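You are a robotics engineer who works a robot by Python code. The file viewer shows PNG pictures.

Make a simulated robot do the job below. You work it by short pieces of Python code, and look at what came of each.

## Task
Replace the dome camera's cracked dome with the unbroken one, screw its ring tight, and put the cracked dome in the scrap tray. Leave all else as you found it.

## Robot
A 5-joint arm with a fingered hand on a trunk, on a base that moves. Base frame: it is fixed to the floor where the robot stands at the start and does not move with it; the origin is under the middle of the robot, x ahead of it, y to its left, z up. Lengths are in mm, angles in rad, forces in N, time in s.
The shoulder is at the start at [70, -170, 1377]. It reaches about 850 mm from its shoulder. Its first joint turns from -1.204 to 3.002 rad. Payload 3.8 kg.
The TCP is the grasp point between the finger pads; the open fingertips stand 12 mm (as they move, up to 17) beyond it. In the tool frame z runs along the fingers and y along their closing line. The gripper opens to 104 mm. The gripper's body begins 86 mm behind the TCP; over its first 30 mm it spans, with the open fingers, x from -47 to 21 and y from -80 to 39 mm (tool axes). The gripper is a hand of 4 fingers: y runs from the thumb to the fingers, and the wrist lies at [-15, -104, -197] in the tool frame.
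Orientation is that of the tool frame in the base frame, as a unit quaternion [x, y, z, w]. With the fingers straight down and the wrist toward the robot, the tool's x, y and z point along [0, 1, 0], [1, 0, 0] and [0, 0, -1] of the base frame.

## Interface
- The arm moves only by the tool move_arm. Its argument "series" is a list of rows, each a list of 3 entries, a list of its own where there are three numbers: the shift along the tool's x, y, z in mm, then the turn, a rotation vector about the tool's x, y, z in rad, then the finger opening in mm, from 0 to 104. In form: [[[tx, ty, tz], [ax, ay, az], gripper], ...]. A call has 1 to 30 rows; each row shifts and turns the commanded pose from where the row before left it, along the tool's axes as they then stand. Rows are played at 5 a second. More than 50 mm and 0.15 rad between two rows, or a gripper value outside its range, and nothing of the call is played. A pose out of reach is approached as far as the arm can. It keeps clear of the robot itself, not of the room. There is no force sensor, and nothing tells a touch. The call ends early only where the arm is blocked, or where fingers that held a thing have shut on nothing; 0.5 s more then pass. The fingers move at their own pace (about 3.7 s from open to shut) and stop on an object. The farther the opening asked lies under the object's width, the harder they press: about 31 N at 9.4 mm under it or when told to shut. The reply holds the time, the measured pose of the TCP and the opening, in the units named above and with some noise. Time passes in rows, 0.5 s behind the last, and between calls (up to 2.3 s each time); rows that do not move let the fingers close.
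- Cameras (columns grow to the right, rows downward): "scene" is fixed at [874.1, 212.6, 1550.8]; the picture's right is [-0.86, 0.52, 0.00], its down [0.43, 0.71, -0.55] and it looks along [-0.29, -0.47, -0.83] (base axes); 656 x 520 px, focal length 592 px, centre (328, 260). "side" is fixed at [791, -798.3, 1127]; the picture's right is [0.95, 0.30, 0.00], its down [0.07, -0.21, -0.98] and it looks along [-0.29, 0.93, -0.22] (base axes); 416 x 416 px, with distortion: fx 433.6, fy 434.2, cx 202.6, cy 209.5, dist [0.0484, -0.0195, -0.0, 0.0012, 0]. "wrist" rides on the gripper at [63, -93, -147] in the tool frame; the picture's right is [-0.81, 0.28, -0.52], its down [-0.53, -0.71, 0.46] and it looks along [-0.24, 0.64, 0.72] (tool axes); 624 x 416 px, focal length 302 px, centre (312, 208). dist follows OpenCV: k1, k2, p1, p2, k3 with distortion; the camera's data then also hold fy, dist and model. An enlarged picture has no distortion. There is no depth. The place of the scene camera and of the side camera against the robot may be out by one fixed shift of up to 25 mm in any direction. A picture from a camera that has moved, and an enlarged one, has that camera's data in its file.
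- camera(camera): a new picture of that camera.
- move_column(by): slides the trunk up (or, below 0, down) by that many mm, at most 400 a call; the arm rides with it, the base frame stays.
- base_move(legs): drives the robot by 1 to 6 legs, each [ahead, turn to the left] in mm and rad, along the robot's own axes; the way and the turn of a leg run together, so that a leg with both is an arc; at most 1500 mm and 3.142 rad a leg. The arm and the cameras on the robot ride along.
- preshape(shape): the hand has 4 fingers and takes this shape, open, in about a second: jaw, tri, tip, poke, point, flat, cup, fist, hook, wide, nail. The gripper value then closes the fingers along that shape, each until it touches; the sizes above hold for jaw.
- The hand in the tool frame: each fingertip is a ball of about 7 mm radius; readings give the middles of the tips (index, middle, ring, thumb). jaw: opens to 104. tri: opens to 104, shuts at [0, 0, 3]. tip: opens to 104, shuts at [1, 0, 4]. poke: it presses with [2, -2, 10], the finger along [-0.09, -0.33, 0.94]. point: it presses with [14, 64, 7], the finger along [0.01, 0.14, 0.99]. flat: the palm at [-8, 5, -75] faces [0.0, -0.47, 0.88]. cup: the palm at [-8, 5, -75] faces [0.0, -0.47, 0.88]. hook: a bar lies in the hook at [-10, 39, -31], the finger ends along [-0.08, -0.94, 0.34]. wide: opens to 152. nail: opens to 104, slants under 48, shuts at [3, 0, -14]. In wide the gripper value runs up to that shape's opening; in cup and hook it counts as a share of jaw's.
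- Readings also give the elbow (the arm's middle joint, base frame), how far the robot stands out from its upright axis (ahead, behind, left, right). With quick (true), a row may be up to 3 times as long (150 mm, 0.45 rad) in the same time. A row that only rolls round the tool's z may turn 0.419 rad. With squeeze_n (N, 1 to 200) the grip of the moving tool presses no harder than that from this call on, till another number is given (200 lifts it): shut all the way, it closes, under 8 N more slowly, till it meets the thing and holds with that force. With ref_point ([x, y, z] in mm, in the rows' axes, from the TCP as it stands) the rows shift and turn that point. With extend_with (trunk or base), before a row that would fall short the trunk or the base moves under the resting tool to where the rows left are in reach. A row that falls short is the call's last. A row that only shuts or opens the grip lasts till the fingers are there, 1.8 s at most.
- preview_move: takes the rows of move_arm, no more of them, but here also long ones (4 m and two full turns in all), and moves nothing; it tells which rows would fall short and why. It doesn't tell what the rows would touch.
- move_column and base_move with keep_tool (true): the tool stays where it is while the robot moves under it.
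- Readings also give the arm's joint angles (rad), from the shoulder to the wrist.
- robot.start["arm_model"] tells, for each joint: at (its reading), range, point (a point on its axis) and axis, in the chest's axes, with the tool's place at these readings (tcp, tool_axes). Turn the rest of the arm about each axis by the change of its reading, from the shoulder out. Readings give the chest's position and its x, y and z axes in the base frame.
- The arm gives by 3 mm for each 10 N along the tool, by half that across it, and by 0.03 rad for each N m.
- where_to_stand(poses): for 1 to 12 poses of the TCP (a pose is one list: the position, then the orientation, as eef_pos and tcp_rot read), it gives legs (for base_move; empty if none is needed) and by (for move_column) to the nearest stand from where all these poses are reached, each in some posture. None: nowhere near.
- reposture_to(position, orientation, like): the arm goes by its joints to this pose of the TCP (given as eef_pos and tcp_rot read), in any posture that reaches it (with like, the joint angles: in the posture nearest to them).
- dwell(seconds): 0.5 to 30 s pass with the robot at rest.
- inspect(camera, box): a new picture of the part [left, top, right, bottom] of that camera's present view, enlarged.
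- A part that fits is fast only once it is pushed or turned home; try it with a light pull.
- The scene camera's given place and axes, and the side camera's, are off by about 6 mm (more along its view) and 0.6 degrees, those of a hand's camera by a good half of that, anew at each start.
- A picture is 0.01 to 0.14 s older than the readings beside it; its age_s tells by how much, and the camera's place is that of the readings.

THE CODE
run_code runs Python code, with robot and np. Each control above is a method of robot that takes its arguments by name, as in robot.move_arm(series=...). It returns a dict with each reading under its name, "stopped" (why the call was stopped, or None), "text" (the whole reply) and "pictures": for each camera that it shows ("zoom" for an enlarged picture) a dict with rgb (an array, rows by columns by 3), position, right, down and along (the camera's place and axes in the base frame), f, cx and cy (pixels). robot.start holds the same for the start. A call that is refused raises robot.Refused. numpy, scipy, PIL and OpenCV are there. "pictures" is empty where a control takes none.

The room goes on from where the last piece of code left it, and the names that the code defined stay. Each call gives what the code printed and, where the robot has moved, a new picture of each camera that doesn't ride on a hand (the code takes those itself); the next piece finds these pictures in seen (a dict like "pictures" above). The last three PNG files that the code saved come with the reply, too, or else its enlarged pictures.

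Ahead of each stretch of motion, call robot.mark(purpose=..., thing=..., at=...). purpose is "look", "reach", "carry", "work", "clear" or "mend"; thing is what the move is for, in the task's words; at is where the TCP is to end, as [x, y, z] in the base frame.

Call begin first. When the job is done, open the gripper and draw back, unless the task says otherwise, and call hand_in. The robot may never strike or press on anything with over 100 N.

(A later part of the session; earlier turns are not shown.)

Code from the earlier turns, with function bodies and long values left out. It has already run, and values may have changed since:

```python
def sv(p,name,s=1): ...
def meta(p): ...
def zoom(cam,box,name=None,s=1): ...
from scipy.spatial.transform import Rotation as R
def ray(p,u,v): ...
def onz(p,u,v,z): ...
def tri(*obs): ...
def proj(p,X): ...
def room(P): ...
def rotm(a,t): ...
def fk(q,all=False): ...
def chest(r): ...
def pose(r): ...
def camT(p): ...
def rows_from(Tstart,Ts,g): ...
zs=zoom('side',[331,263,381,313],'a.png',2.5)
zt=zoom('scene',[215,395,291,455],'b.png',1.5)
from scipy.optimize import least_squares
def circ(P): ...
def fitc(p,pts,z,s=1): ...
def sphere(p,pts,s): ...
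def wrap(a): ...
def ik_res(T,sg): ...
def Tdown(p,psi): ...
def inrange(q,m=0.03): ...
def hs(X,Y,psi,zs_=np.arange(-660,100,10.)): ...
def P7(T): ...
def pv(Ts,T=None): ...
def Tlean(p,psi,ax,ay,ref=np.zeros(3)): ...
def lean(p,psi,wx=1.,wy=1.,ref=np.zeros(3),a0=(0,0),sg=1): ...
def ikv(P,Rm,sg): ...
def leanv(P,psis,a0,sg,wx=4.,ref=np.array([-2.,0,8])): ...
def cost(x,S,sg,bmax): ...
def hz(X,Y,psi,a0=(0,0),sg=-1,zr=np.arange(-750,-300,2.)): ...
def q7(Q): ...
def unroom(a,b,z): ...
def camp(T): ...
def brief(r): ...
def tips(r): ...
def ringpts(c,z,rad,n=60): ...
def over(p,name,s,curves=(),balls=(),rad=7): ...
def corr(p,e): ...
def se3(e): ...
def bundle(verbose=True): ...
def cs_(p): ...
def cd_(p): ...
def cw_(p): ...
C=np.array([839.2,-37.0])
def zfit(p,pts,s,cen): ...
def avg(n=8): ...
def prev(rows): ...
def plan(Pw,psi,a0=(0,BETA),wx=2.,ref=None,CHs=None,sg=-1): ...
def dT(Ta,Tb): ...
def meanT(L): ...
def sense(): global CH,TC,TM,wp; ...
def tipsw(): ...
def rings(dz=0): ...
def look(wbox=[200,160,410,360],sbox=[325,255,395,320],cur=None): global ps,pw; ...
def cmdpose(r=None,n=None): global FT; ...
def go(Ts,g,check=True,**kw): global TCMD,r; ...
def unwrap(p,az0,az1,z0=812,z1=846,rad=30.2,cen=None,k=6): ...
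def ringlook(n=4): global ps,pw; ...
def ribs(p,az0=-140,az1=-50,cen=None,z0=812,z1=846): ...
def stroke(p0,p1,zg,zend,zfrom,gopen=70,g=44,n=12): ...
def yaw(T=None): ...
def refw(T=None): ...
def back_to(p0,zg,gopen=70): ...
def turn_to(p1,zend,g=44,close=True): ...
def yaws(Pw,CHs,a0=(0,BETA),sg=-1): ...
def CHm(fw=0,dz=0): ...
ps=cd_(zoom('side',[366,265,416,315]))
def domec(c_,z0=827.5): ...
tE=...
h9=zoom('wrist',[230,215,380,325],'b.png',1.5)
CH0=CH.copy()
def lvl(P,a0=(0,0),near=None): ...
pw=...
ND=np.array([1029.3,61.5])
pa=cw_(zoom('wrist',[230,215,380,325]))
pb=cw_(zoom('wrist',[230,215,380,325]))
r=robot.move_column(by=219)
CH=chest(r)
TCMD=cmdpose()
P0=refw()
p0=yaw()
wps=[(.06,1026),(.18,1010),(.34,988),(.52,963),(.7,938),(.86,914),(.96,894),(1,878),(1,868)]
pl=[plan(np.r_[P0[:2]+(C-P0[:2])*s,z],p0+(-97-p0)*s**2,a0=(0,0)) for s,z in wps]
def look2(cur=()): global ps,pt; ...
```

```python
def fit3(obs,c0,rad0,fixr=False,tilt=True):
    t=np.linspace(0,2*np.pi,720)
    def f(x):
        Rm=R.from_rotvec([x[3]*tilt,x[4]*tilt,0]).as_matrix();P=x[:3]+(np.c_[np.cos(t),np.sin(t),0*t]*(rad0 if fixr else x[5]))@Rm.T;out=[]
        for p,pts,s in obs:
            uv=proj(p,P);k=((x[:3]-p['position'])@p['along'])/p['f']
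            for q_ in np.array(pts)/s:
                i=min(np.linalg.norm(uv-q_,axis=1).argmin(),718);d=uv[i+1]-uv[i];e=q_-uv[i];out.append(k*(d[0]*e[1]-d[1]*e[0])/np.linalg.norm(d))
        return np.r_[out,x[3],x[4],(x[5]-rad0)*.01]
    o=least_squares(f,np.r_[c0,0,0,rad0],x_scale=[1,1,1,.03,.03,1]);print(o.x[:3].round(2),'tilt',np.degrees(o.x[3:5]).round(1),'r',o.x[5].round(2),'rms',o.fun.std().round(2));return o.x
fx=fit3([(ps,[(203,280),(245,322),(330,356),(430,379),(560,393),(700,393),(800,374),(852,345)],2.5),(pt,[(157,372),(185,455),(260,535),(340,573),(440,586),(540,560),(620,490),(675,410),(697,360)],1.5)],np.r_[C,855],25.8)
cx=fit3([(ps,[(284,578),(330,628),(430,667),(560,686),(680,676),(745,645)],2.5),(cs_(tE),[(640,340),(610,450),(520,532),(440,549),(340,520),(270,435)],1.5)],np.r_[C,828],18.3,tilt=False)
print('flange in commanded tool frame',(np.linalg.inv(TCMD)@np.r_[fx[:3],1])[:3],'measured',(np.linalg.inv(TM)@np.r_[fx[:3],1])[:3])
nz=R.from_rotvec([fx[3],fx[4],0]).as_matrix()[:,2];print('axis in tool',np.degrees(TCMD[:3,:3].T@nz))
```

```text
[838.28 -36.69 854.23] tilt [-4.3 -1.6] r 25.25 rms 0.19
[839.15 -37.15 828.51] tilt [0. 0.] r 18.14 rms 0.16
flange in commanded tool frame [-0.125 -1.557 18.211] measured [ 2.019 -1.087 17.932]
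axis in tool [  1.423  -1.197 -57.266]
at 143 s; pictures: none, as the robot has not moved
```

```python
RF=np.array([-0.1,-1.55,18.2]);A0=np.radians([1.2,1.0]);CC=cx[:2].copy()
pl=[plan(np.r_[CC,z],p,a0=A0,ref=RF,wx=1.5) for z,p in [(849,-98),(843,-99),(839,-100),(837,-100)]]
for x in pl: print(np.degrees(x[1]).round(1))
go([x[0] for x in pl],0);look2([ringpts(CC,837,25.25)[i:i+2] for i in range(0,58,3)])
```

```text
[-2.5  0.6]
[-2.   0.7]
[-1.6  0.7]
[-1.5  0.7]
t 143.9 grip 35.3 trunk -876.0 ref [838.9 -37.3 851.4] meas-cmd [-1.   0.7  0.7 -1.4  1.7 -3. ]
at 144 s; pictures: scene, side, a.png, b.png
```

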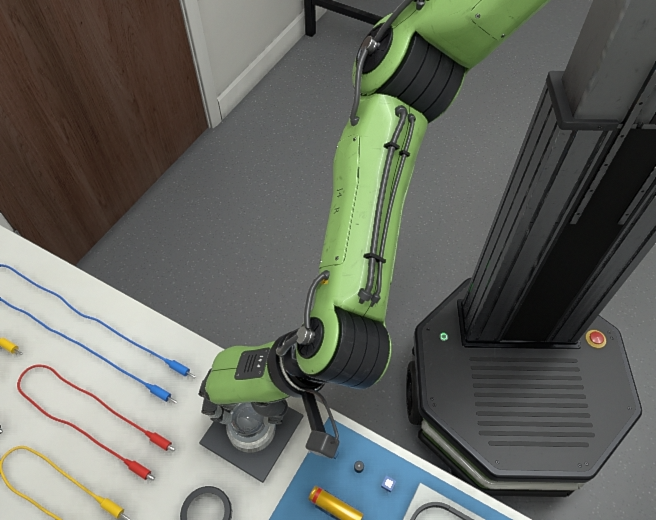

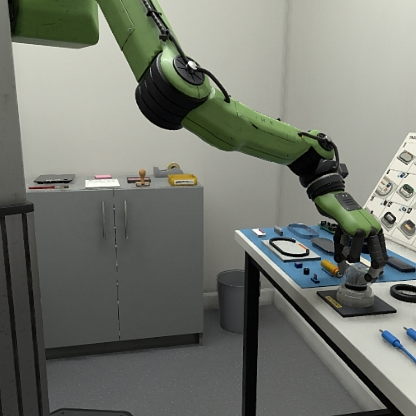

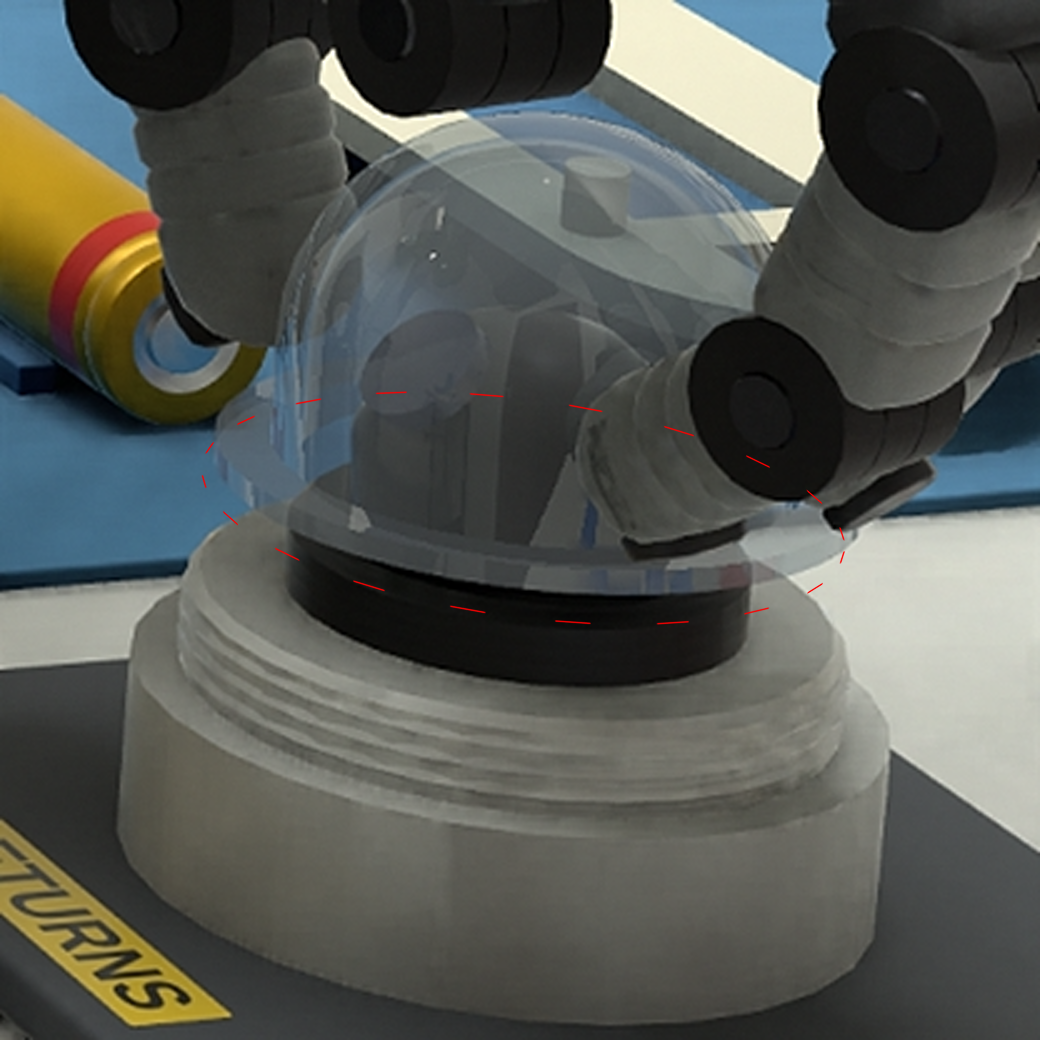

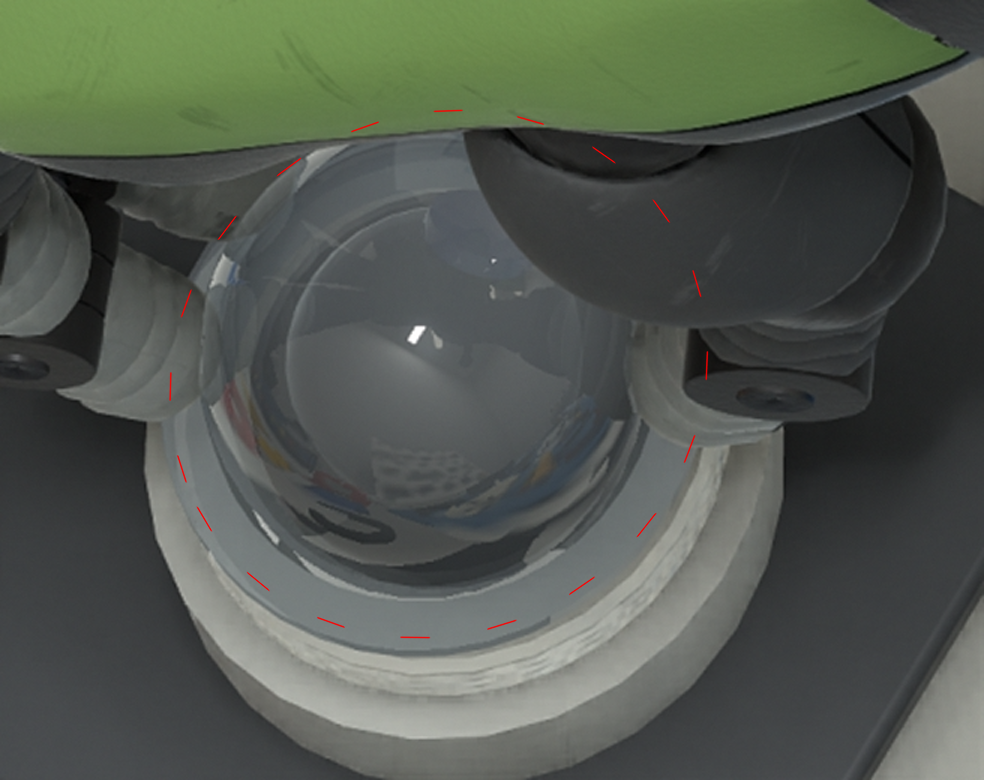

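```python
fx=fit3([(ps,[(216,470),(250,510),(330,550),(430,578),(560,593),(700,596),(800,578),(857,545)],2.5),(pt,[(163,425),(175,490),(215,565),(290,625),(420,657),(545,627),(620,570),(670,505),(692,450)],1.5)],np.r_[C,837],25.3)
cor=CC-fx[:2];print(cor)
pl=[plan(np.r_[CC+cor,z],p,a0=A0,ref=RF,wx=1.5) for z,p in [(835.5,-100),(832.5,-101),(829.5,-102),(827.3,-102)]]
go([x[0] for x in pl],0);print(r['fingertips']);look2([ringpts(CC,828.5,25.25)[i:i+2] for i in range(0,58,3)])
```

```text
[840.37 -35.82 837.63] tilt [-2.5 -1.3] r 25.33 rms 0.08
[-1.225 -1.329]
t 145.1 grip 34.5 trunk -876.0 ref [838.7 -38.9 840.9] meas-cmd [-0.1  0.6 -0.1  3.5 -2.4  1.8]   
[[9.4, 23.9, 4.3], [-9.6, 23.2, 4.6], [-25.2, -3.4, -65.5], [-1.4, -27.2, 3.3]]
at 145 s; pictures: scene, side, a.png, b.png
```

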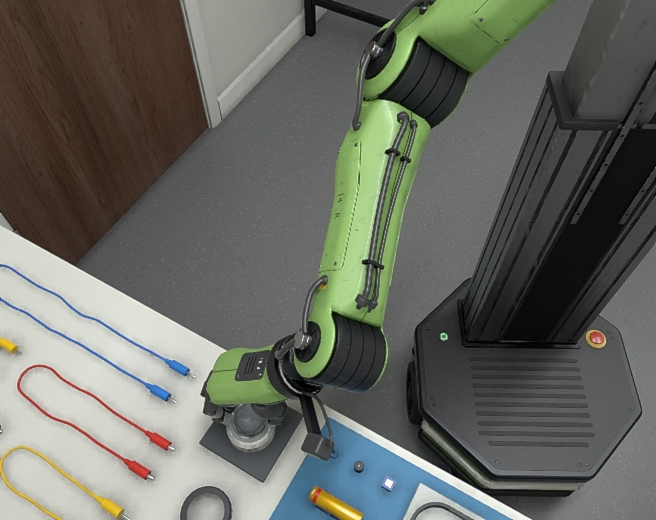

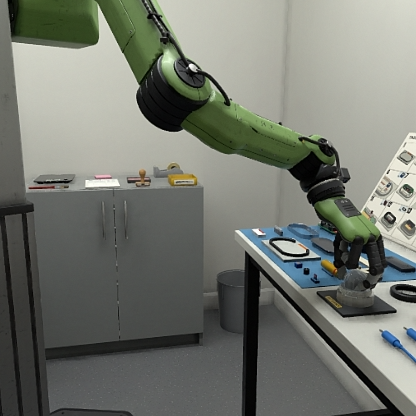

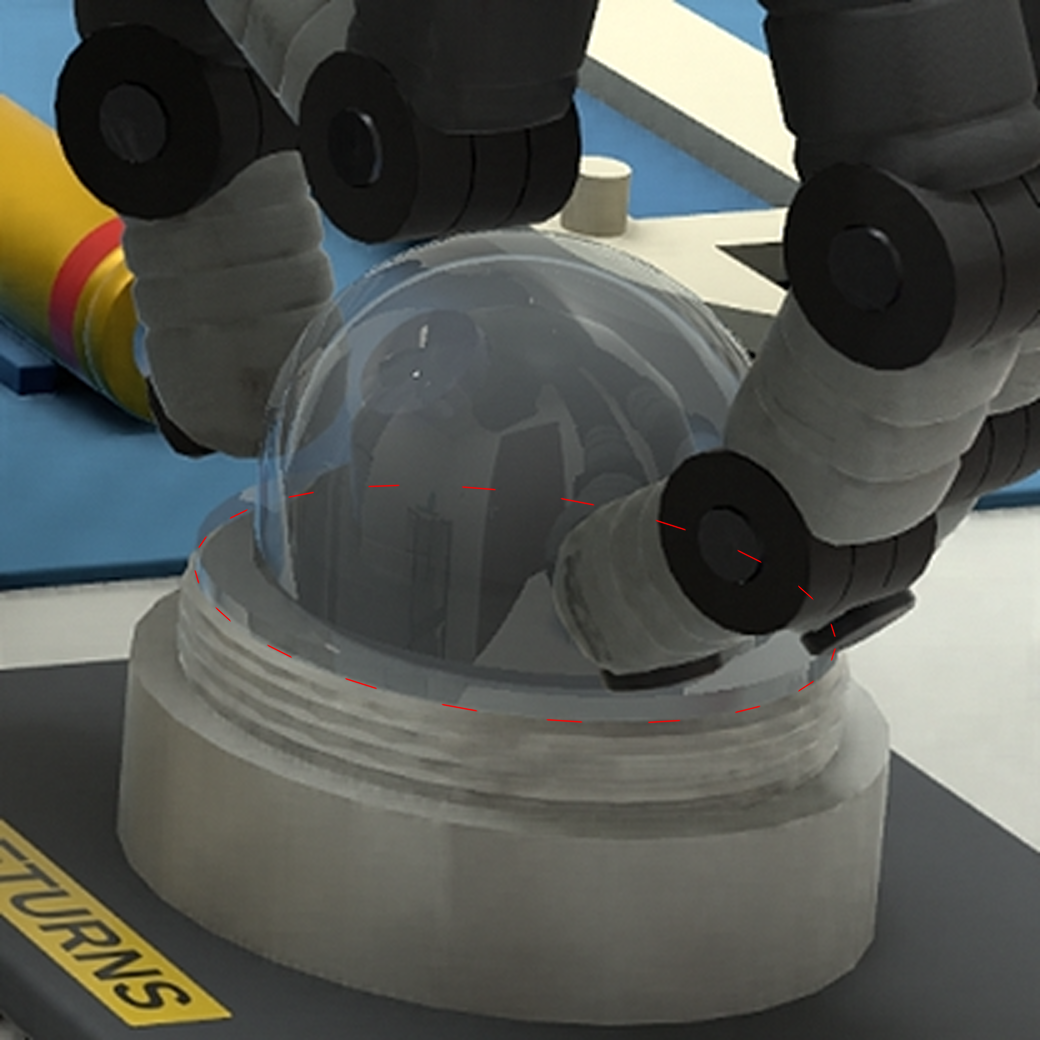

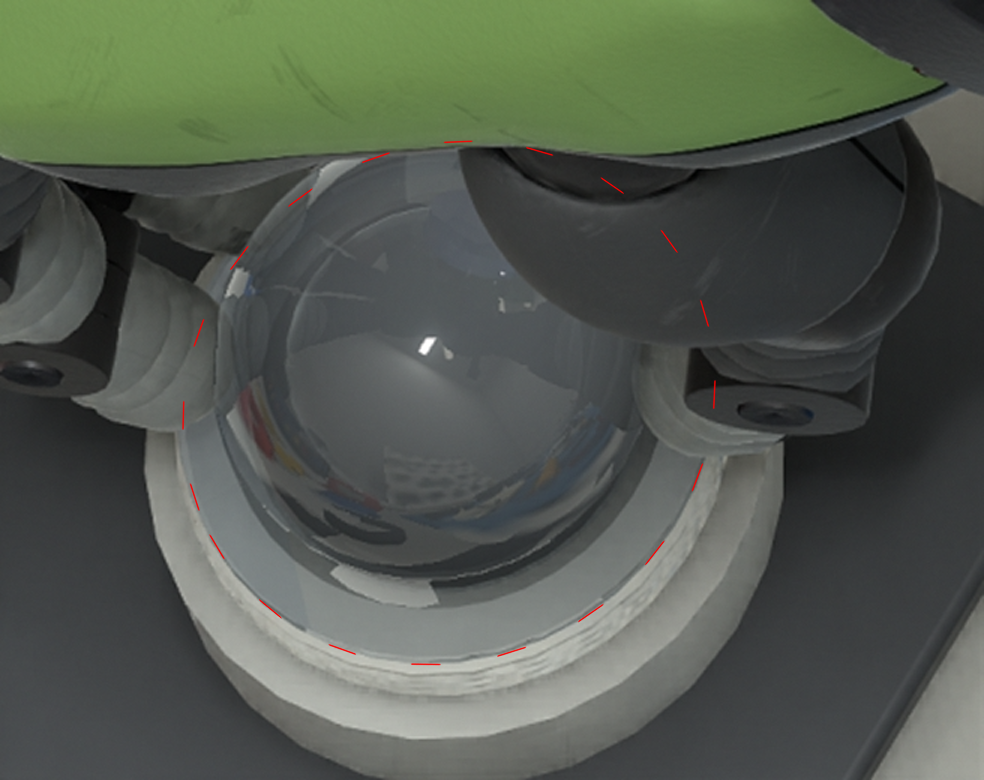

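```python
RS=np.array([930.4,24.2])
for be in (0,-3): 
    for z in (805,807,820,840): print(be,z,yaws(np.r_[RS,z],CH,a0=(0,np.radians(be))))
P0=refw();p0=yaw()
robot.mark(purpose='clear',thing='unbroken dome',at=[839,-37,880])
pl=[plan(np.r_[P0[:2],z],p,a0=(0,0))[0] for z,p in [(847,-101),(858,-99),(871,-96)]]
assert go([TCMD]+pl,[52,60,66,72])
look2([ringpts(CC,828.5,25.25)[i:i+2] for i in range(0,58,3)])
robot.mark(purpose='reach',thing="dome camera's ring",at=[930,24,812])
pl=[plan(np.r_[P0[:2]+(RS-P0[:2])*s,z],p,a0=(0,0))[0] for s,z,p in [(.1,880,-93),(.3,883,-90),(.55,880,-87),(.78,868,-83),(.93,850,-78)]]+[lvl(np.r_[RS,z],near=-70) for z in (834,822,815)]
go(pl,76)
pw=cw_(zoom('wrist',[220,190,400,350]));over(pw,'c.png',1.5,[ringpts(RS,810.6,28.4),ringpts(RS,810.6,21.9),ringpts(RS,799,30)],tipsw()[[0,1,3]]);print(tipsw())
```

```text
0 805 [(-67.9, [0.35, 0.59, 0.52, -0.59, 1.06])]
0 807 [(-68.3, [0.34, 0.6, 0.55, -0.61, 1.07])]
0 820 [(-71.4, [0.3, 0.61, 0.67, -0.72, 1.14])]
0 840 [(-76.4, [0.27, 0.63, 0.79, -0.87, 1.23])]
-3 805 [(-63.1, [0.36, 0.59, 0.51, -0.58, 0.97])]
-3 807 [(-63.6, [0.35, 0.59, 0.53, -0.6, 0.98])]
-3 820 [(-66.7, [0.31, 0.61, 0.65, -0.71, 1.04])]
-3 840 [(-71.5, [0.27, 0.63, 0.79, -0.86, 1.12])]
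t 147.2 grip 72.3 trunk -876.0 ref [839.5 -40.8 872.8] meas-cmd [ 0.7 -1.3  1.8 -5.5  2.8  1.2]   
t 149.3 grip 77.6 trunk -876.0 ref [930.5  24.2 814.7] meas-cmd [ 0.1 -0.  -0.3 -2.5  3.9 -4.2]   
[[976.418  22.647 815.515]
 [972.602   6.183 815.575]
 [918.787   1.108 874.229]
 [885.616  34.106 816.088]]
at 149 s; pictures: scene, side, a.png, b.png, c.png
```

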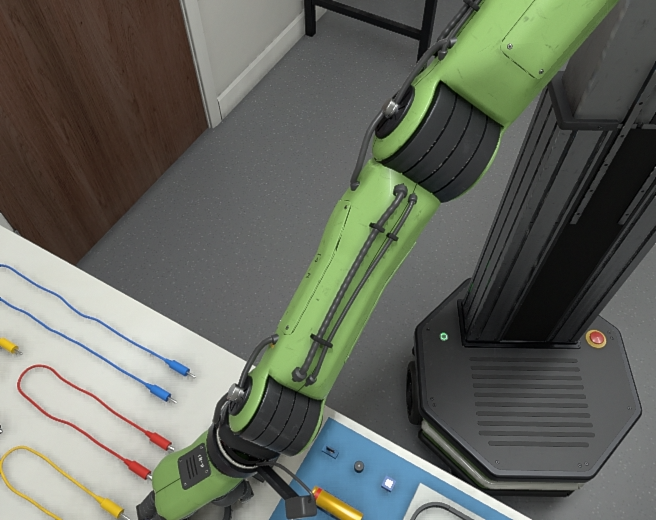

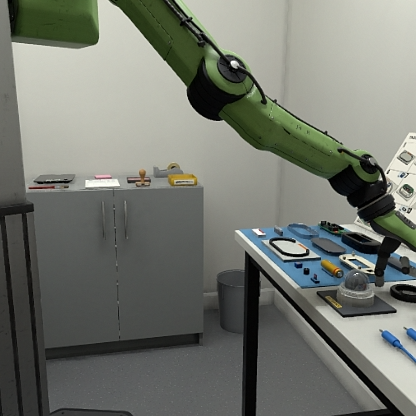

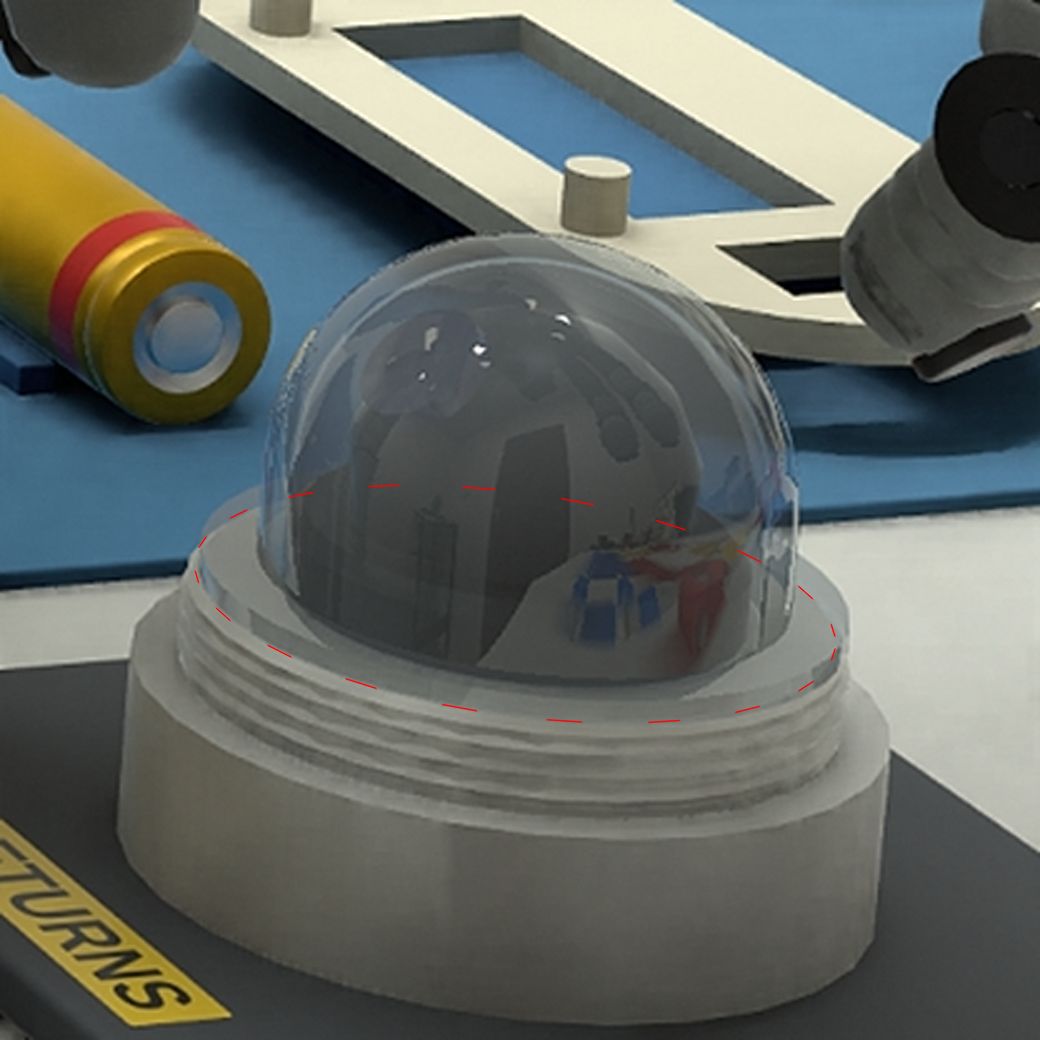

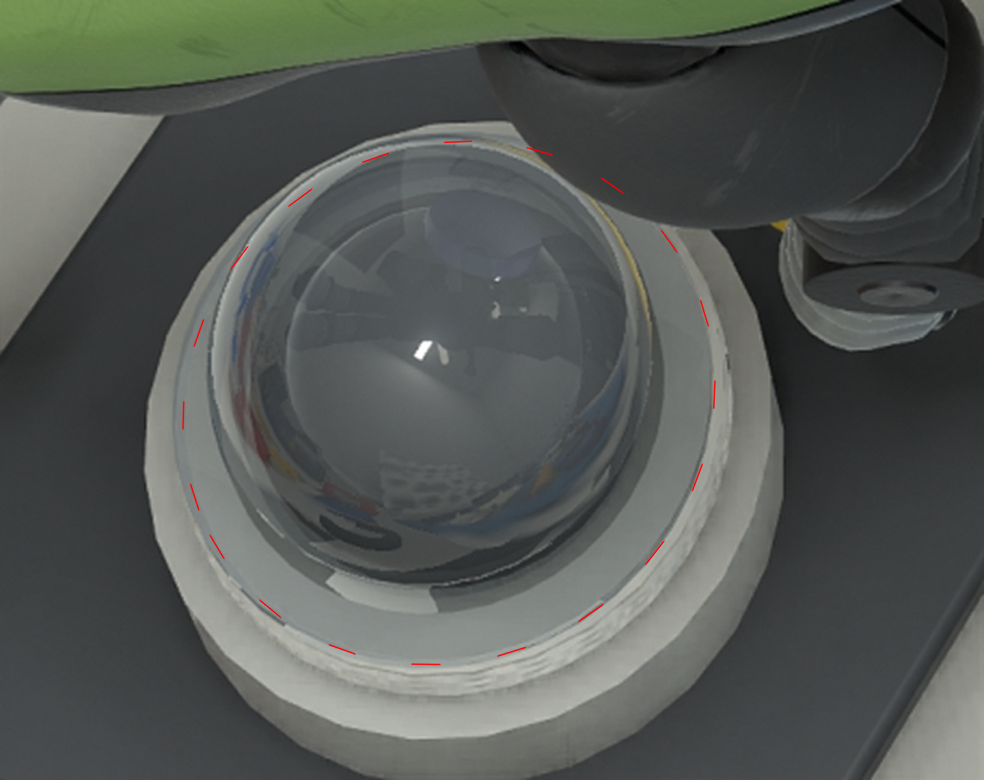

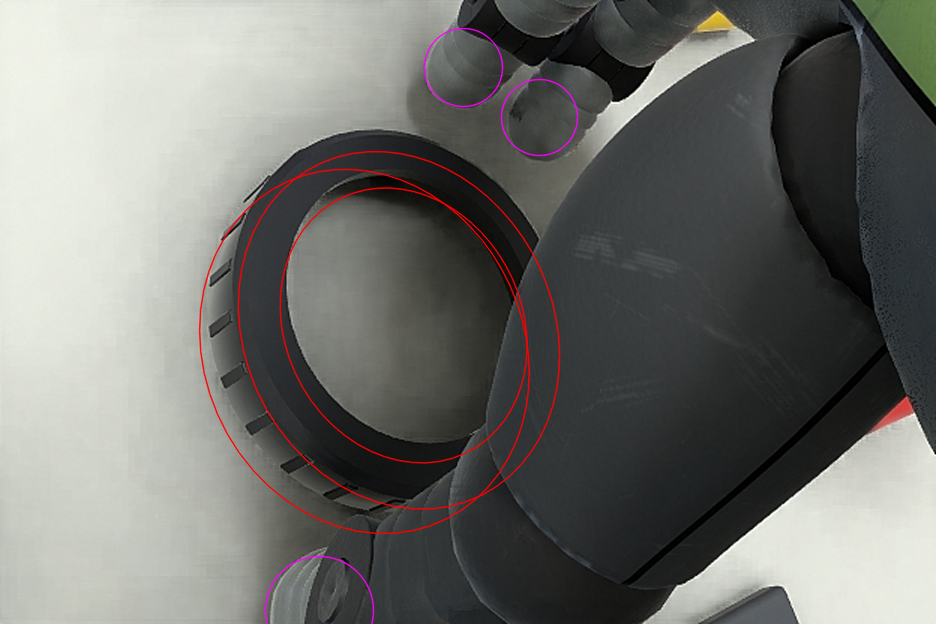

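```python
for z in (810.6,812,813.5): print(z,fitc(pw,[(287,280),(305,210),(370,174),(450,202),(510,280),(320,380),(380,430),(440,442)],z,1.5))
cur=[ringpts(RS,810.6,28.4),ringpts(RS,810.6,21.9),ringpts(RS,799,30)]
look(wbox=[220,190,400,350],sbox=[366,262,416,312],cur=cur)
pt=cs_(zoom('scene',[130,440,250,520]));over(pt,'c.png',1.5,cur,tipsw()[[0,1,3]]);print(r['eef_pos'],TM[:3,3])
```

```text
810.6 (array([932.988,  25.03 ]), np.float64(21.04), np.float64(0.61))
812 (array([932.326,  25.701]), np.float64(20.85), np.float64(0.61))
813.5 (array([931.616,  26.42 ]), np.float64(20.65), np.float64(0.6))
[928.6, 24.0, 818.3] [930.547  24.19  819.215]
at 149 s; pictures: a.png, b.png, c.png
```

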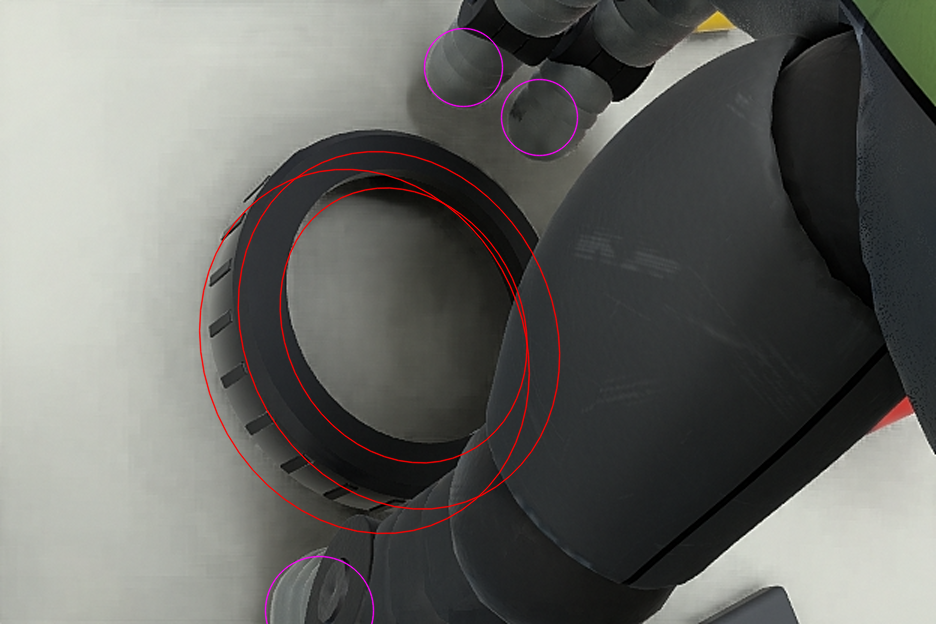

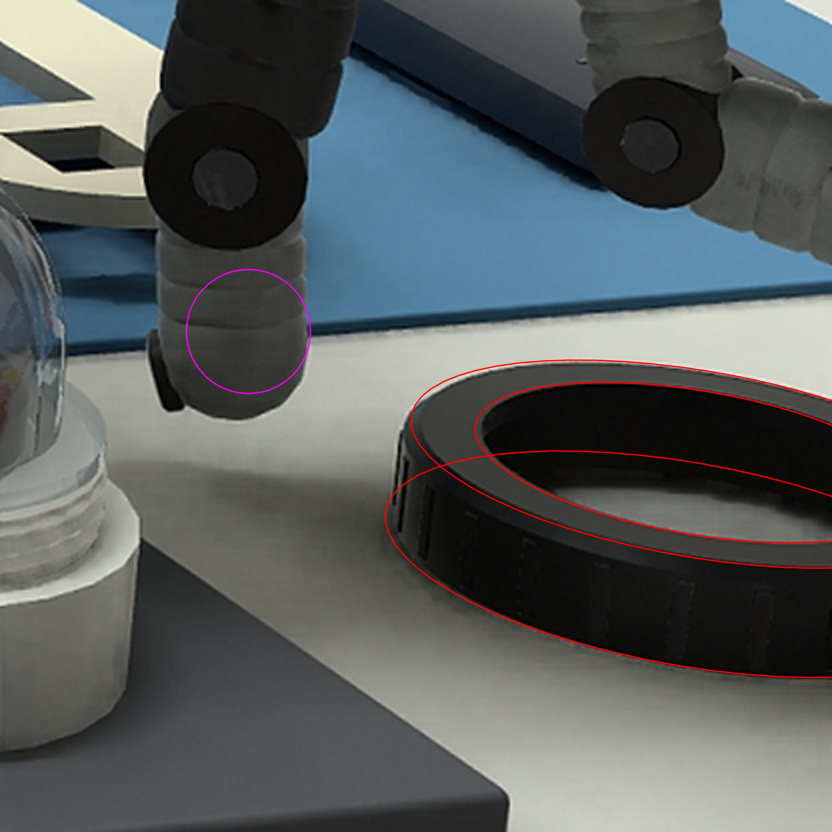

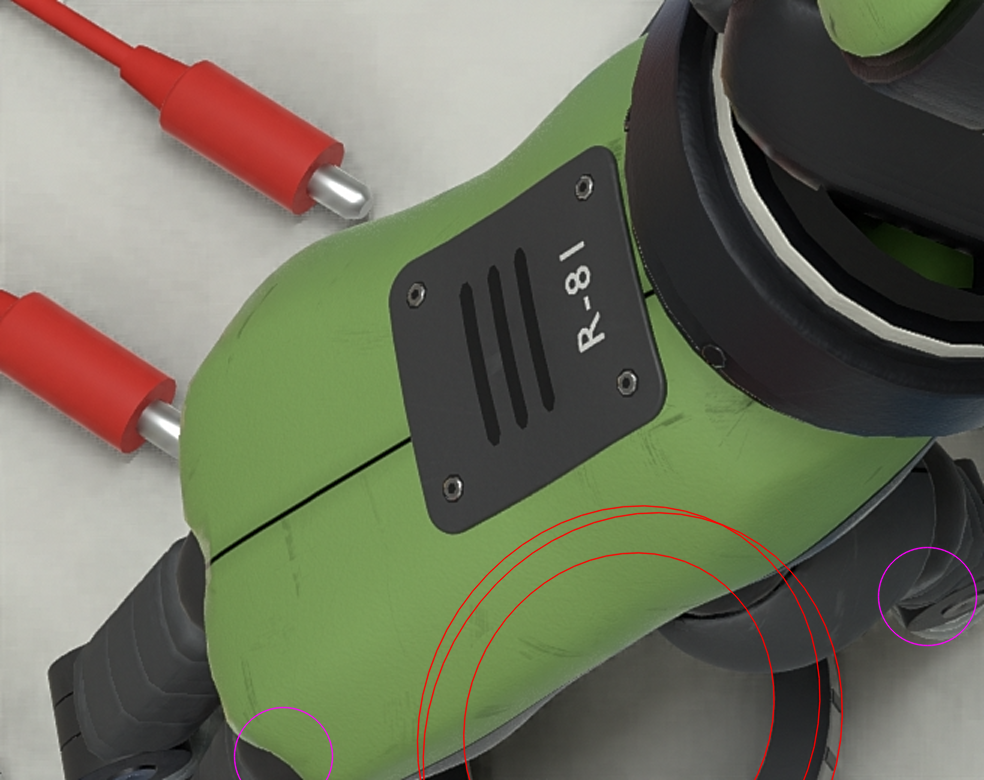

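```python
RS2=RS+[1.3,0.3]
pl=[lvl(np.r_[RS2,z]) for z in (810.5,807.5)]
go(pl,72)
look(wbox=[220,190,400,350],sbox=[366,262,416,312],cur=[]);sv(ps,'c.png',2);print(r['eef_pos'])
go([TCMD],44,squeeze_n=16);print(r['fingertips'],r['eef_pos'])
look(wbox=[220,190,400,350],sbox=[366,262,416,312],cur=[])
```

```text
t 150.8 grip 73.4 trunk -876.0 ref [931.   22.4 807.6] meas-cmd [-0.7 -2.1  0.1 -1.6  1.3 -3.1]   
[931.4, 23.0, 812.6]
t 152.1 grip 51.9 trunk -876.0 ref [930.5  22.3 807.2] meas-cmd [-1.2 -2.2 -0.3 -0.6  1.9 -3.9]   
[[9.1, 33.2, 4.4], [-9.5, 32.2, 3.1], [-25.0, -6.5, -61.1], [0.4, -35.1, 2.5]] [931.0, 22.9, 812.2]
at 152 s; pictures: scene, side, c.png, a.png, b.png
```

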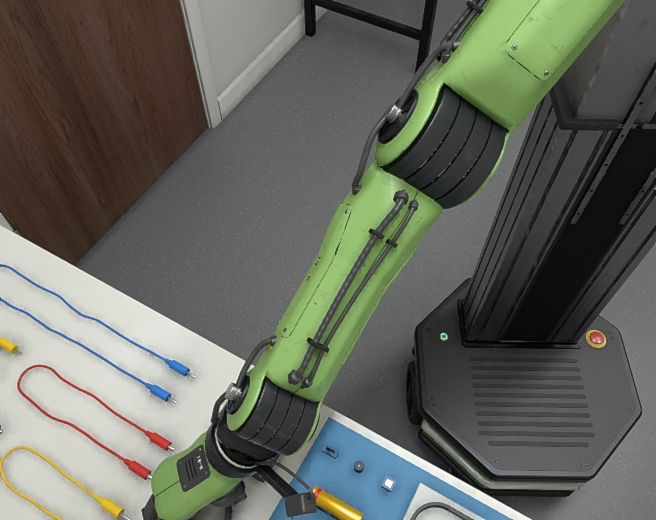

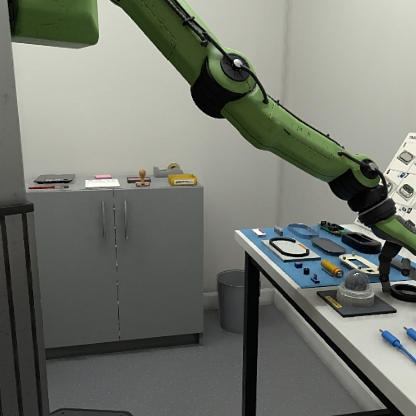

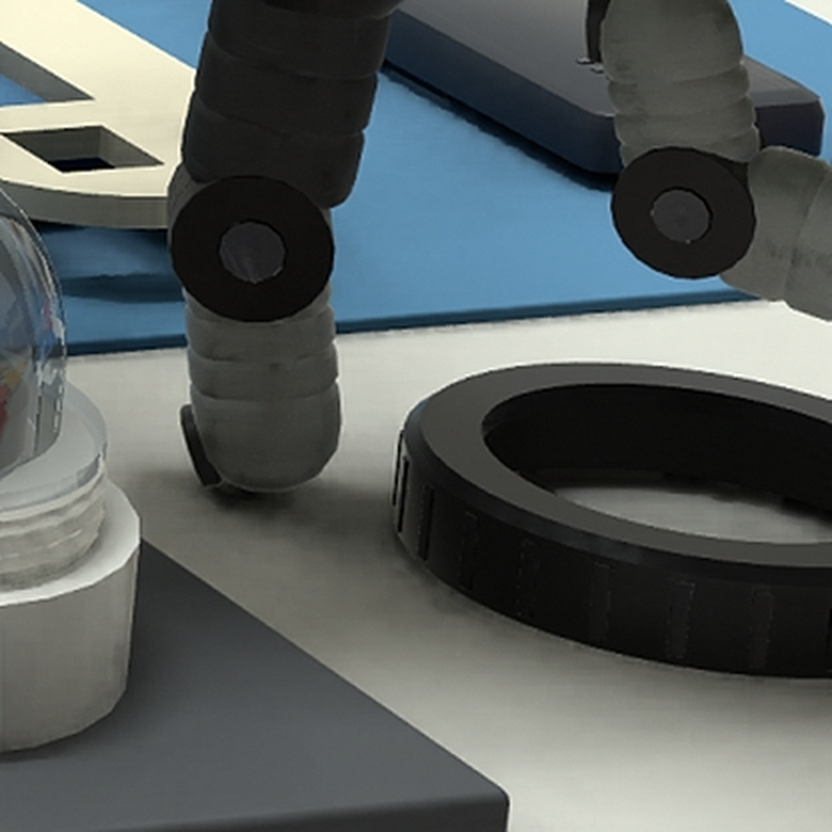

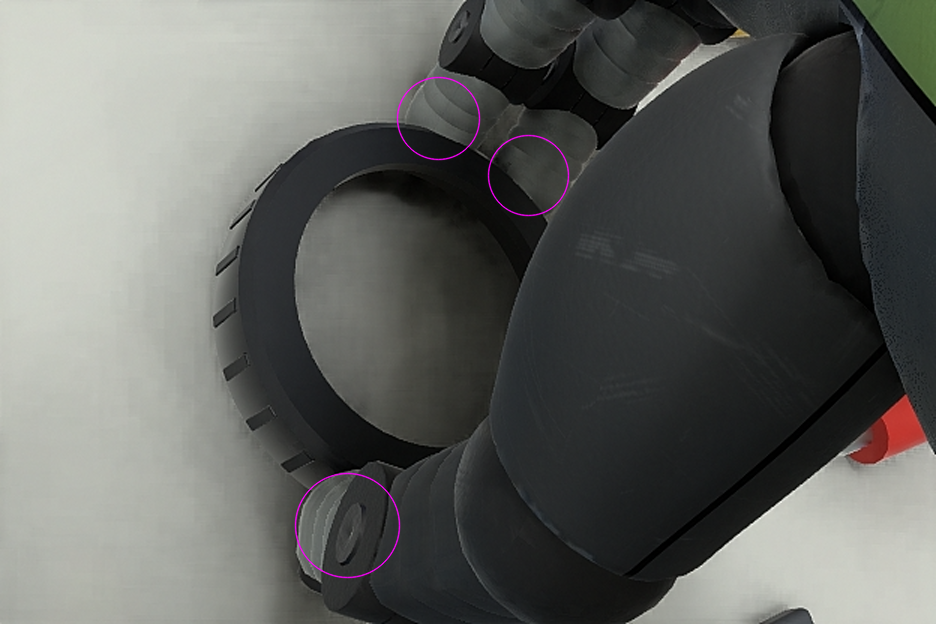

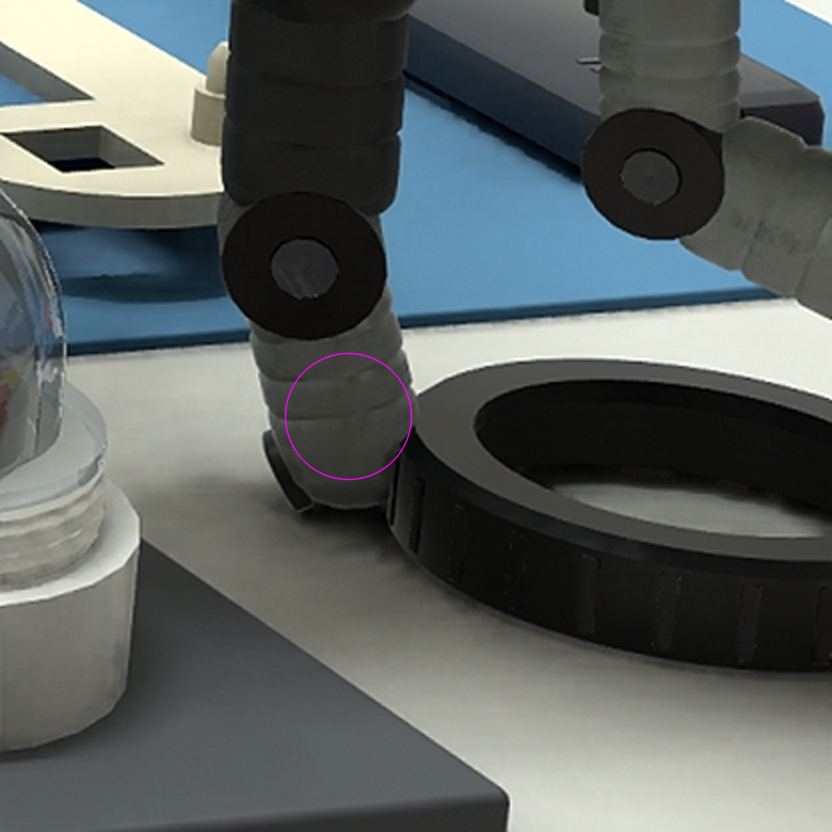

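```python
robot.mark(purpose='carry',thing="dome camera's ring",at=[839,-37,839])
pl=[lvl(np.r_[RS2,z]) for z in (812,821,835)]
assert go(pl,44) and r['grip_width']>47
sv(cw_(zoom('wrist',[220,190,400,350])),'c.png',1.5)
pl=[plan(np.r_[RS2+(CC-RS2)*s,z],p,a0=(0,0)) for s,z,p in [(.06,853,-79),(.2,871,-81),(.42,884,-81),(.68,888,-79),(.9,885,-77),(1,875,-75),(1,862,-75)]]
for x in pl: print(np.degrees(x[1]).round(1),x[2])
go([x[0] for x in pl],44);print(r['fingertips']);look2()
for p in (-65,-75,-85,-95,-110,-125,-140,-150):
    try: print(p,np.degrees(plan(np.r_[CC,834],p,a0=(0,0))[1]))
    except Exception as e: print(e)
```

```text
t 153.3 grip 51.3 trunk -876.0 ref [933.3  23.5 835.8] meas-cmd [ 1.6 -1.   0.8 -1.1  2.5 -3.8]   
[-0.3 -0.6] [ 0.228  0.641  0.895 -0.97   1.275]
[-1.3 -2.2] [ 0.148  0.666  1.062 -1.112  1.332]
[-2.8 -4.1] [ 0.041  0.695  1.234 -1.22   1.38 ]
[-4.1 -5. ] [-0.09   0.725  1.385 -1.258  1.431]
[-4.8 -4.1] [-0.208  0.751  1.484 -1.233  1.499]
[-4.4 -2.8] [-0.265  0.756  1.498 -1.166  1.525]
[-3.5 -2.1] [-0.25   0.736  1.448 -1.118  1.516]
t 155.1 grip 51.3 trunk -876.0 ref [839.4 -37.2 864.3] meas-cmd [ 0.3 -0.1  2.3  2.  -3.2 -2.4]   
[[8.8, 31.7, 4.1], [-8.4, 30.7, 3.3], [-25.6, -4.4, -65.8], [0.4, -35.1, 2.5]]
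-65 [-2.59  -2.066]
-75 [-1.646 -0.998]
-85 [-0.858 -0.375]
-95 [-0.295 -0.081]
-110 [0.006 0.   ]
-125 [-0.416  0.088]
-140 [-1.414  0.477]
-150 [-2.108 -0.063]
at 155 s; pictures: scene, side, c.png, a.png, b.png
```

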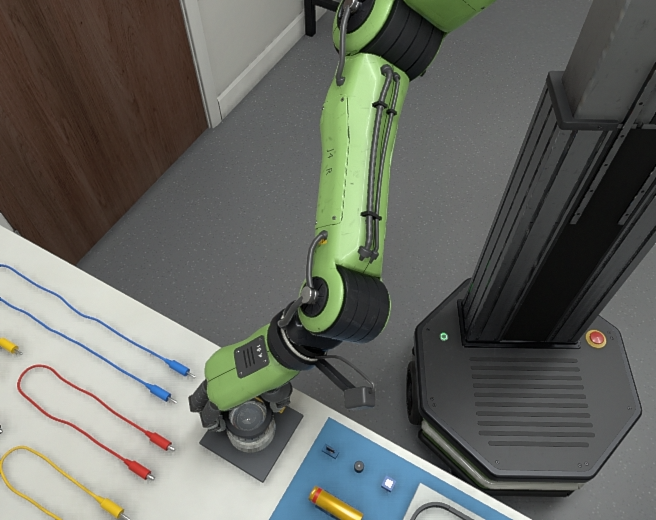

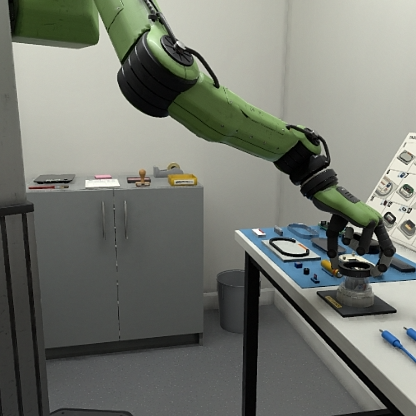

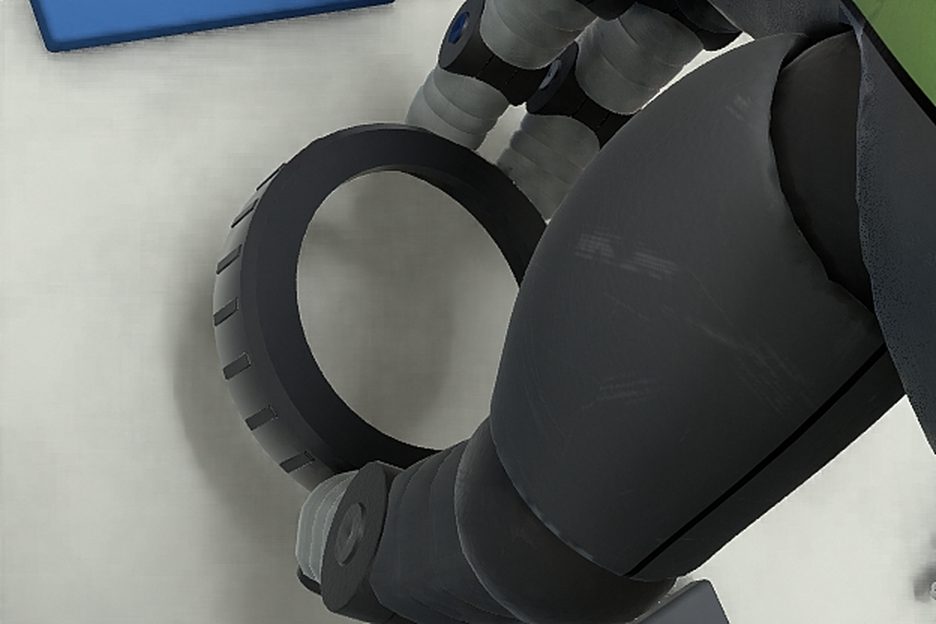

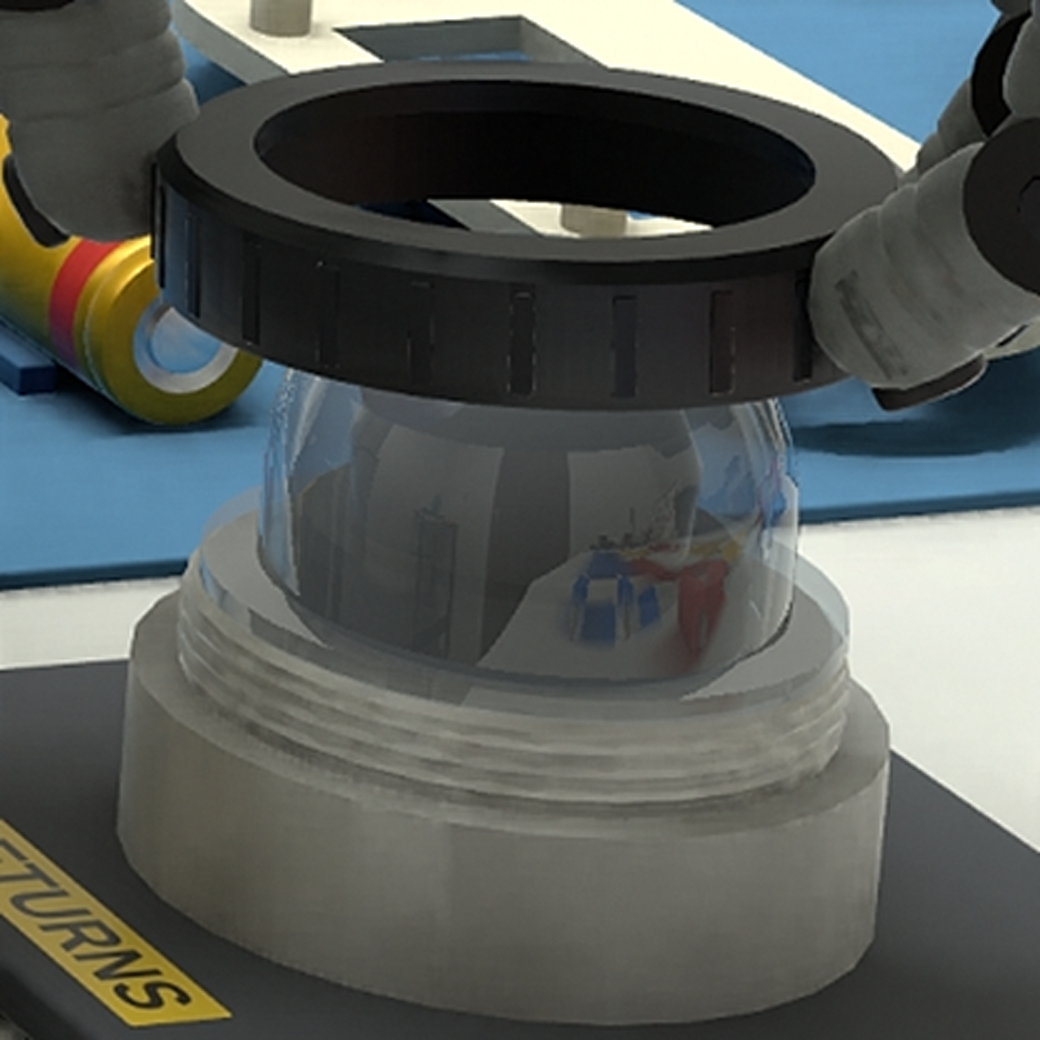

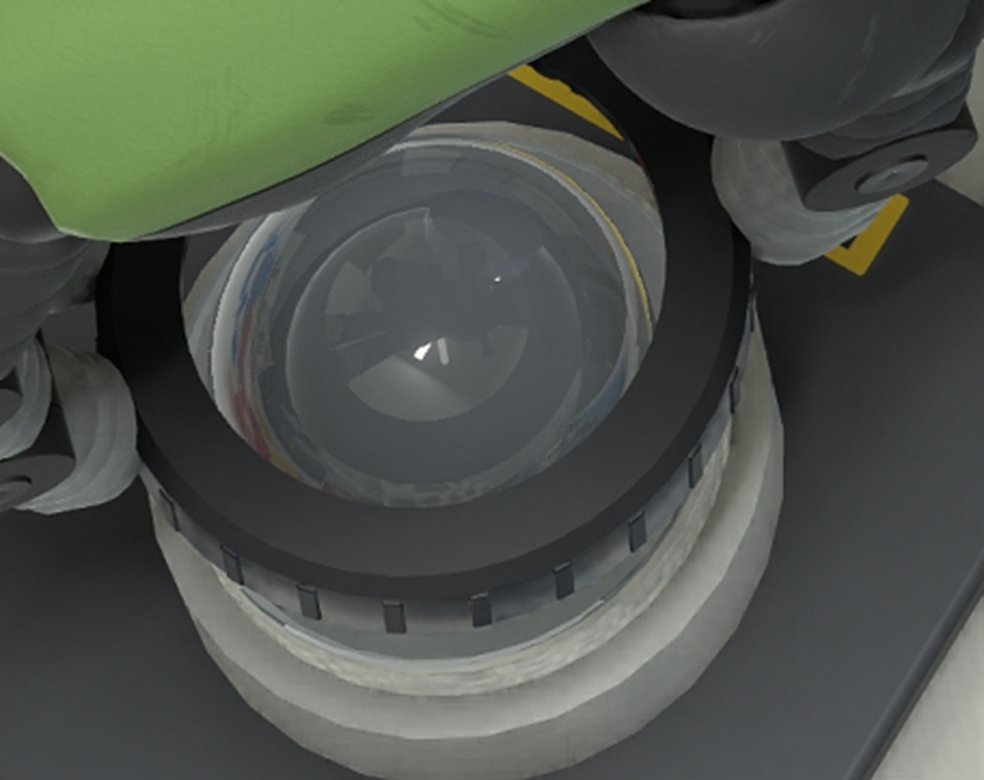

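```python
hx=fit3([(ps,[(255,143),(300,103),(400,84),(520,80),(640,94),(760,130),(816,178),(770,217),(680,235),(560,238),(440,226),(320,193)],2.5),(pt,[(181,290),(200,375),(260,455),(330,494),(410,507),(490,495),(570,452),(640,365),(666,255),(645,168),(580,85)],1.5)],np.r_[CC,866],21.9)
h0=fit3([(cd_(zs),[(246,412),(280,466),(400,518),(560,545),(700,540),(790,505),(800,480)],2.5),(cs_(zt),[(213,380),(675,330),(430,572),(600,505),(270,505)],1.5)],np.r_[CC,833],21.9,tilt=False)
nz=R.from_rotvec([hx[3],hx[4],0]).as_matrix()[:,2]
print('top centre in tool',(np.linalg.inv(TCMD)@np.r_[hx[:3],1])[:3],'axis in tool',np.degrees(TCMD[:3,:3].T@nz))
```

```text
[837.75 -35.59 866.75] tilt [-2.1 -2.6] r 21.84 rms 0.12
[839.26 -37.11 833.1 ] tilt [0. 0.] r 21.78 rms 0.19
top centre in tool [ 0.888 -1.498 -0.389] axis in tool [ -0.906   0.42  -57.287]
at 155 s; pictures: none, as the robot has not moved
```

```python
RR=np.array([0.95,-1.55,5.4]);A1=np.radians([-0.4,-0.9])
pl=[plan(np.r_[CC,z],p,a0=A1,ref=RR) for z,p in [(856,-77),(849,-79),(843,-81),(839.5,-82)]]
for x in pl: print(np.degrees(x[1]).round(1))
def dash(c_,z,rad): return [ringpts(c_,z,rad)[i:i+2] for i in range(0,58,3)]
go([x[0] for x in pl],44);look2(dash(CC,845.3,28.4))
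```

```text
[-3.  -2.6]
[-2.4 -2.1]
[-1.8 -1.7]
[-1.5 -1.5]
t 156.4 grip 50.3 trunk -876.0 ref [840.8 -38.9 840. ] meas-cmd [ 0.7 -0.2 -0.5  1.7 -1.3  1.3]
at 156 s; pictures: scene, side, a.png, b.png
```

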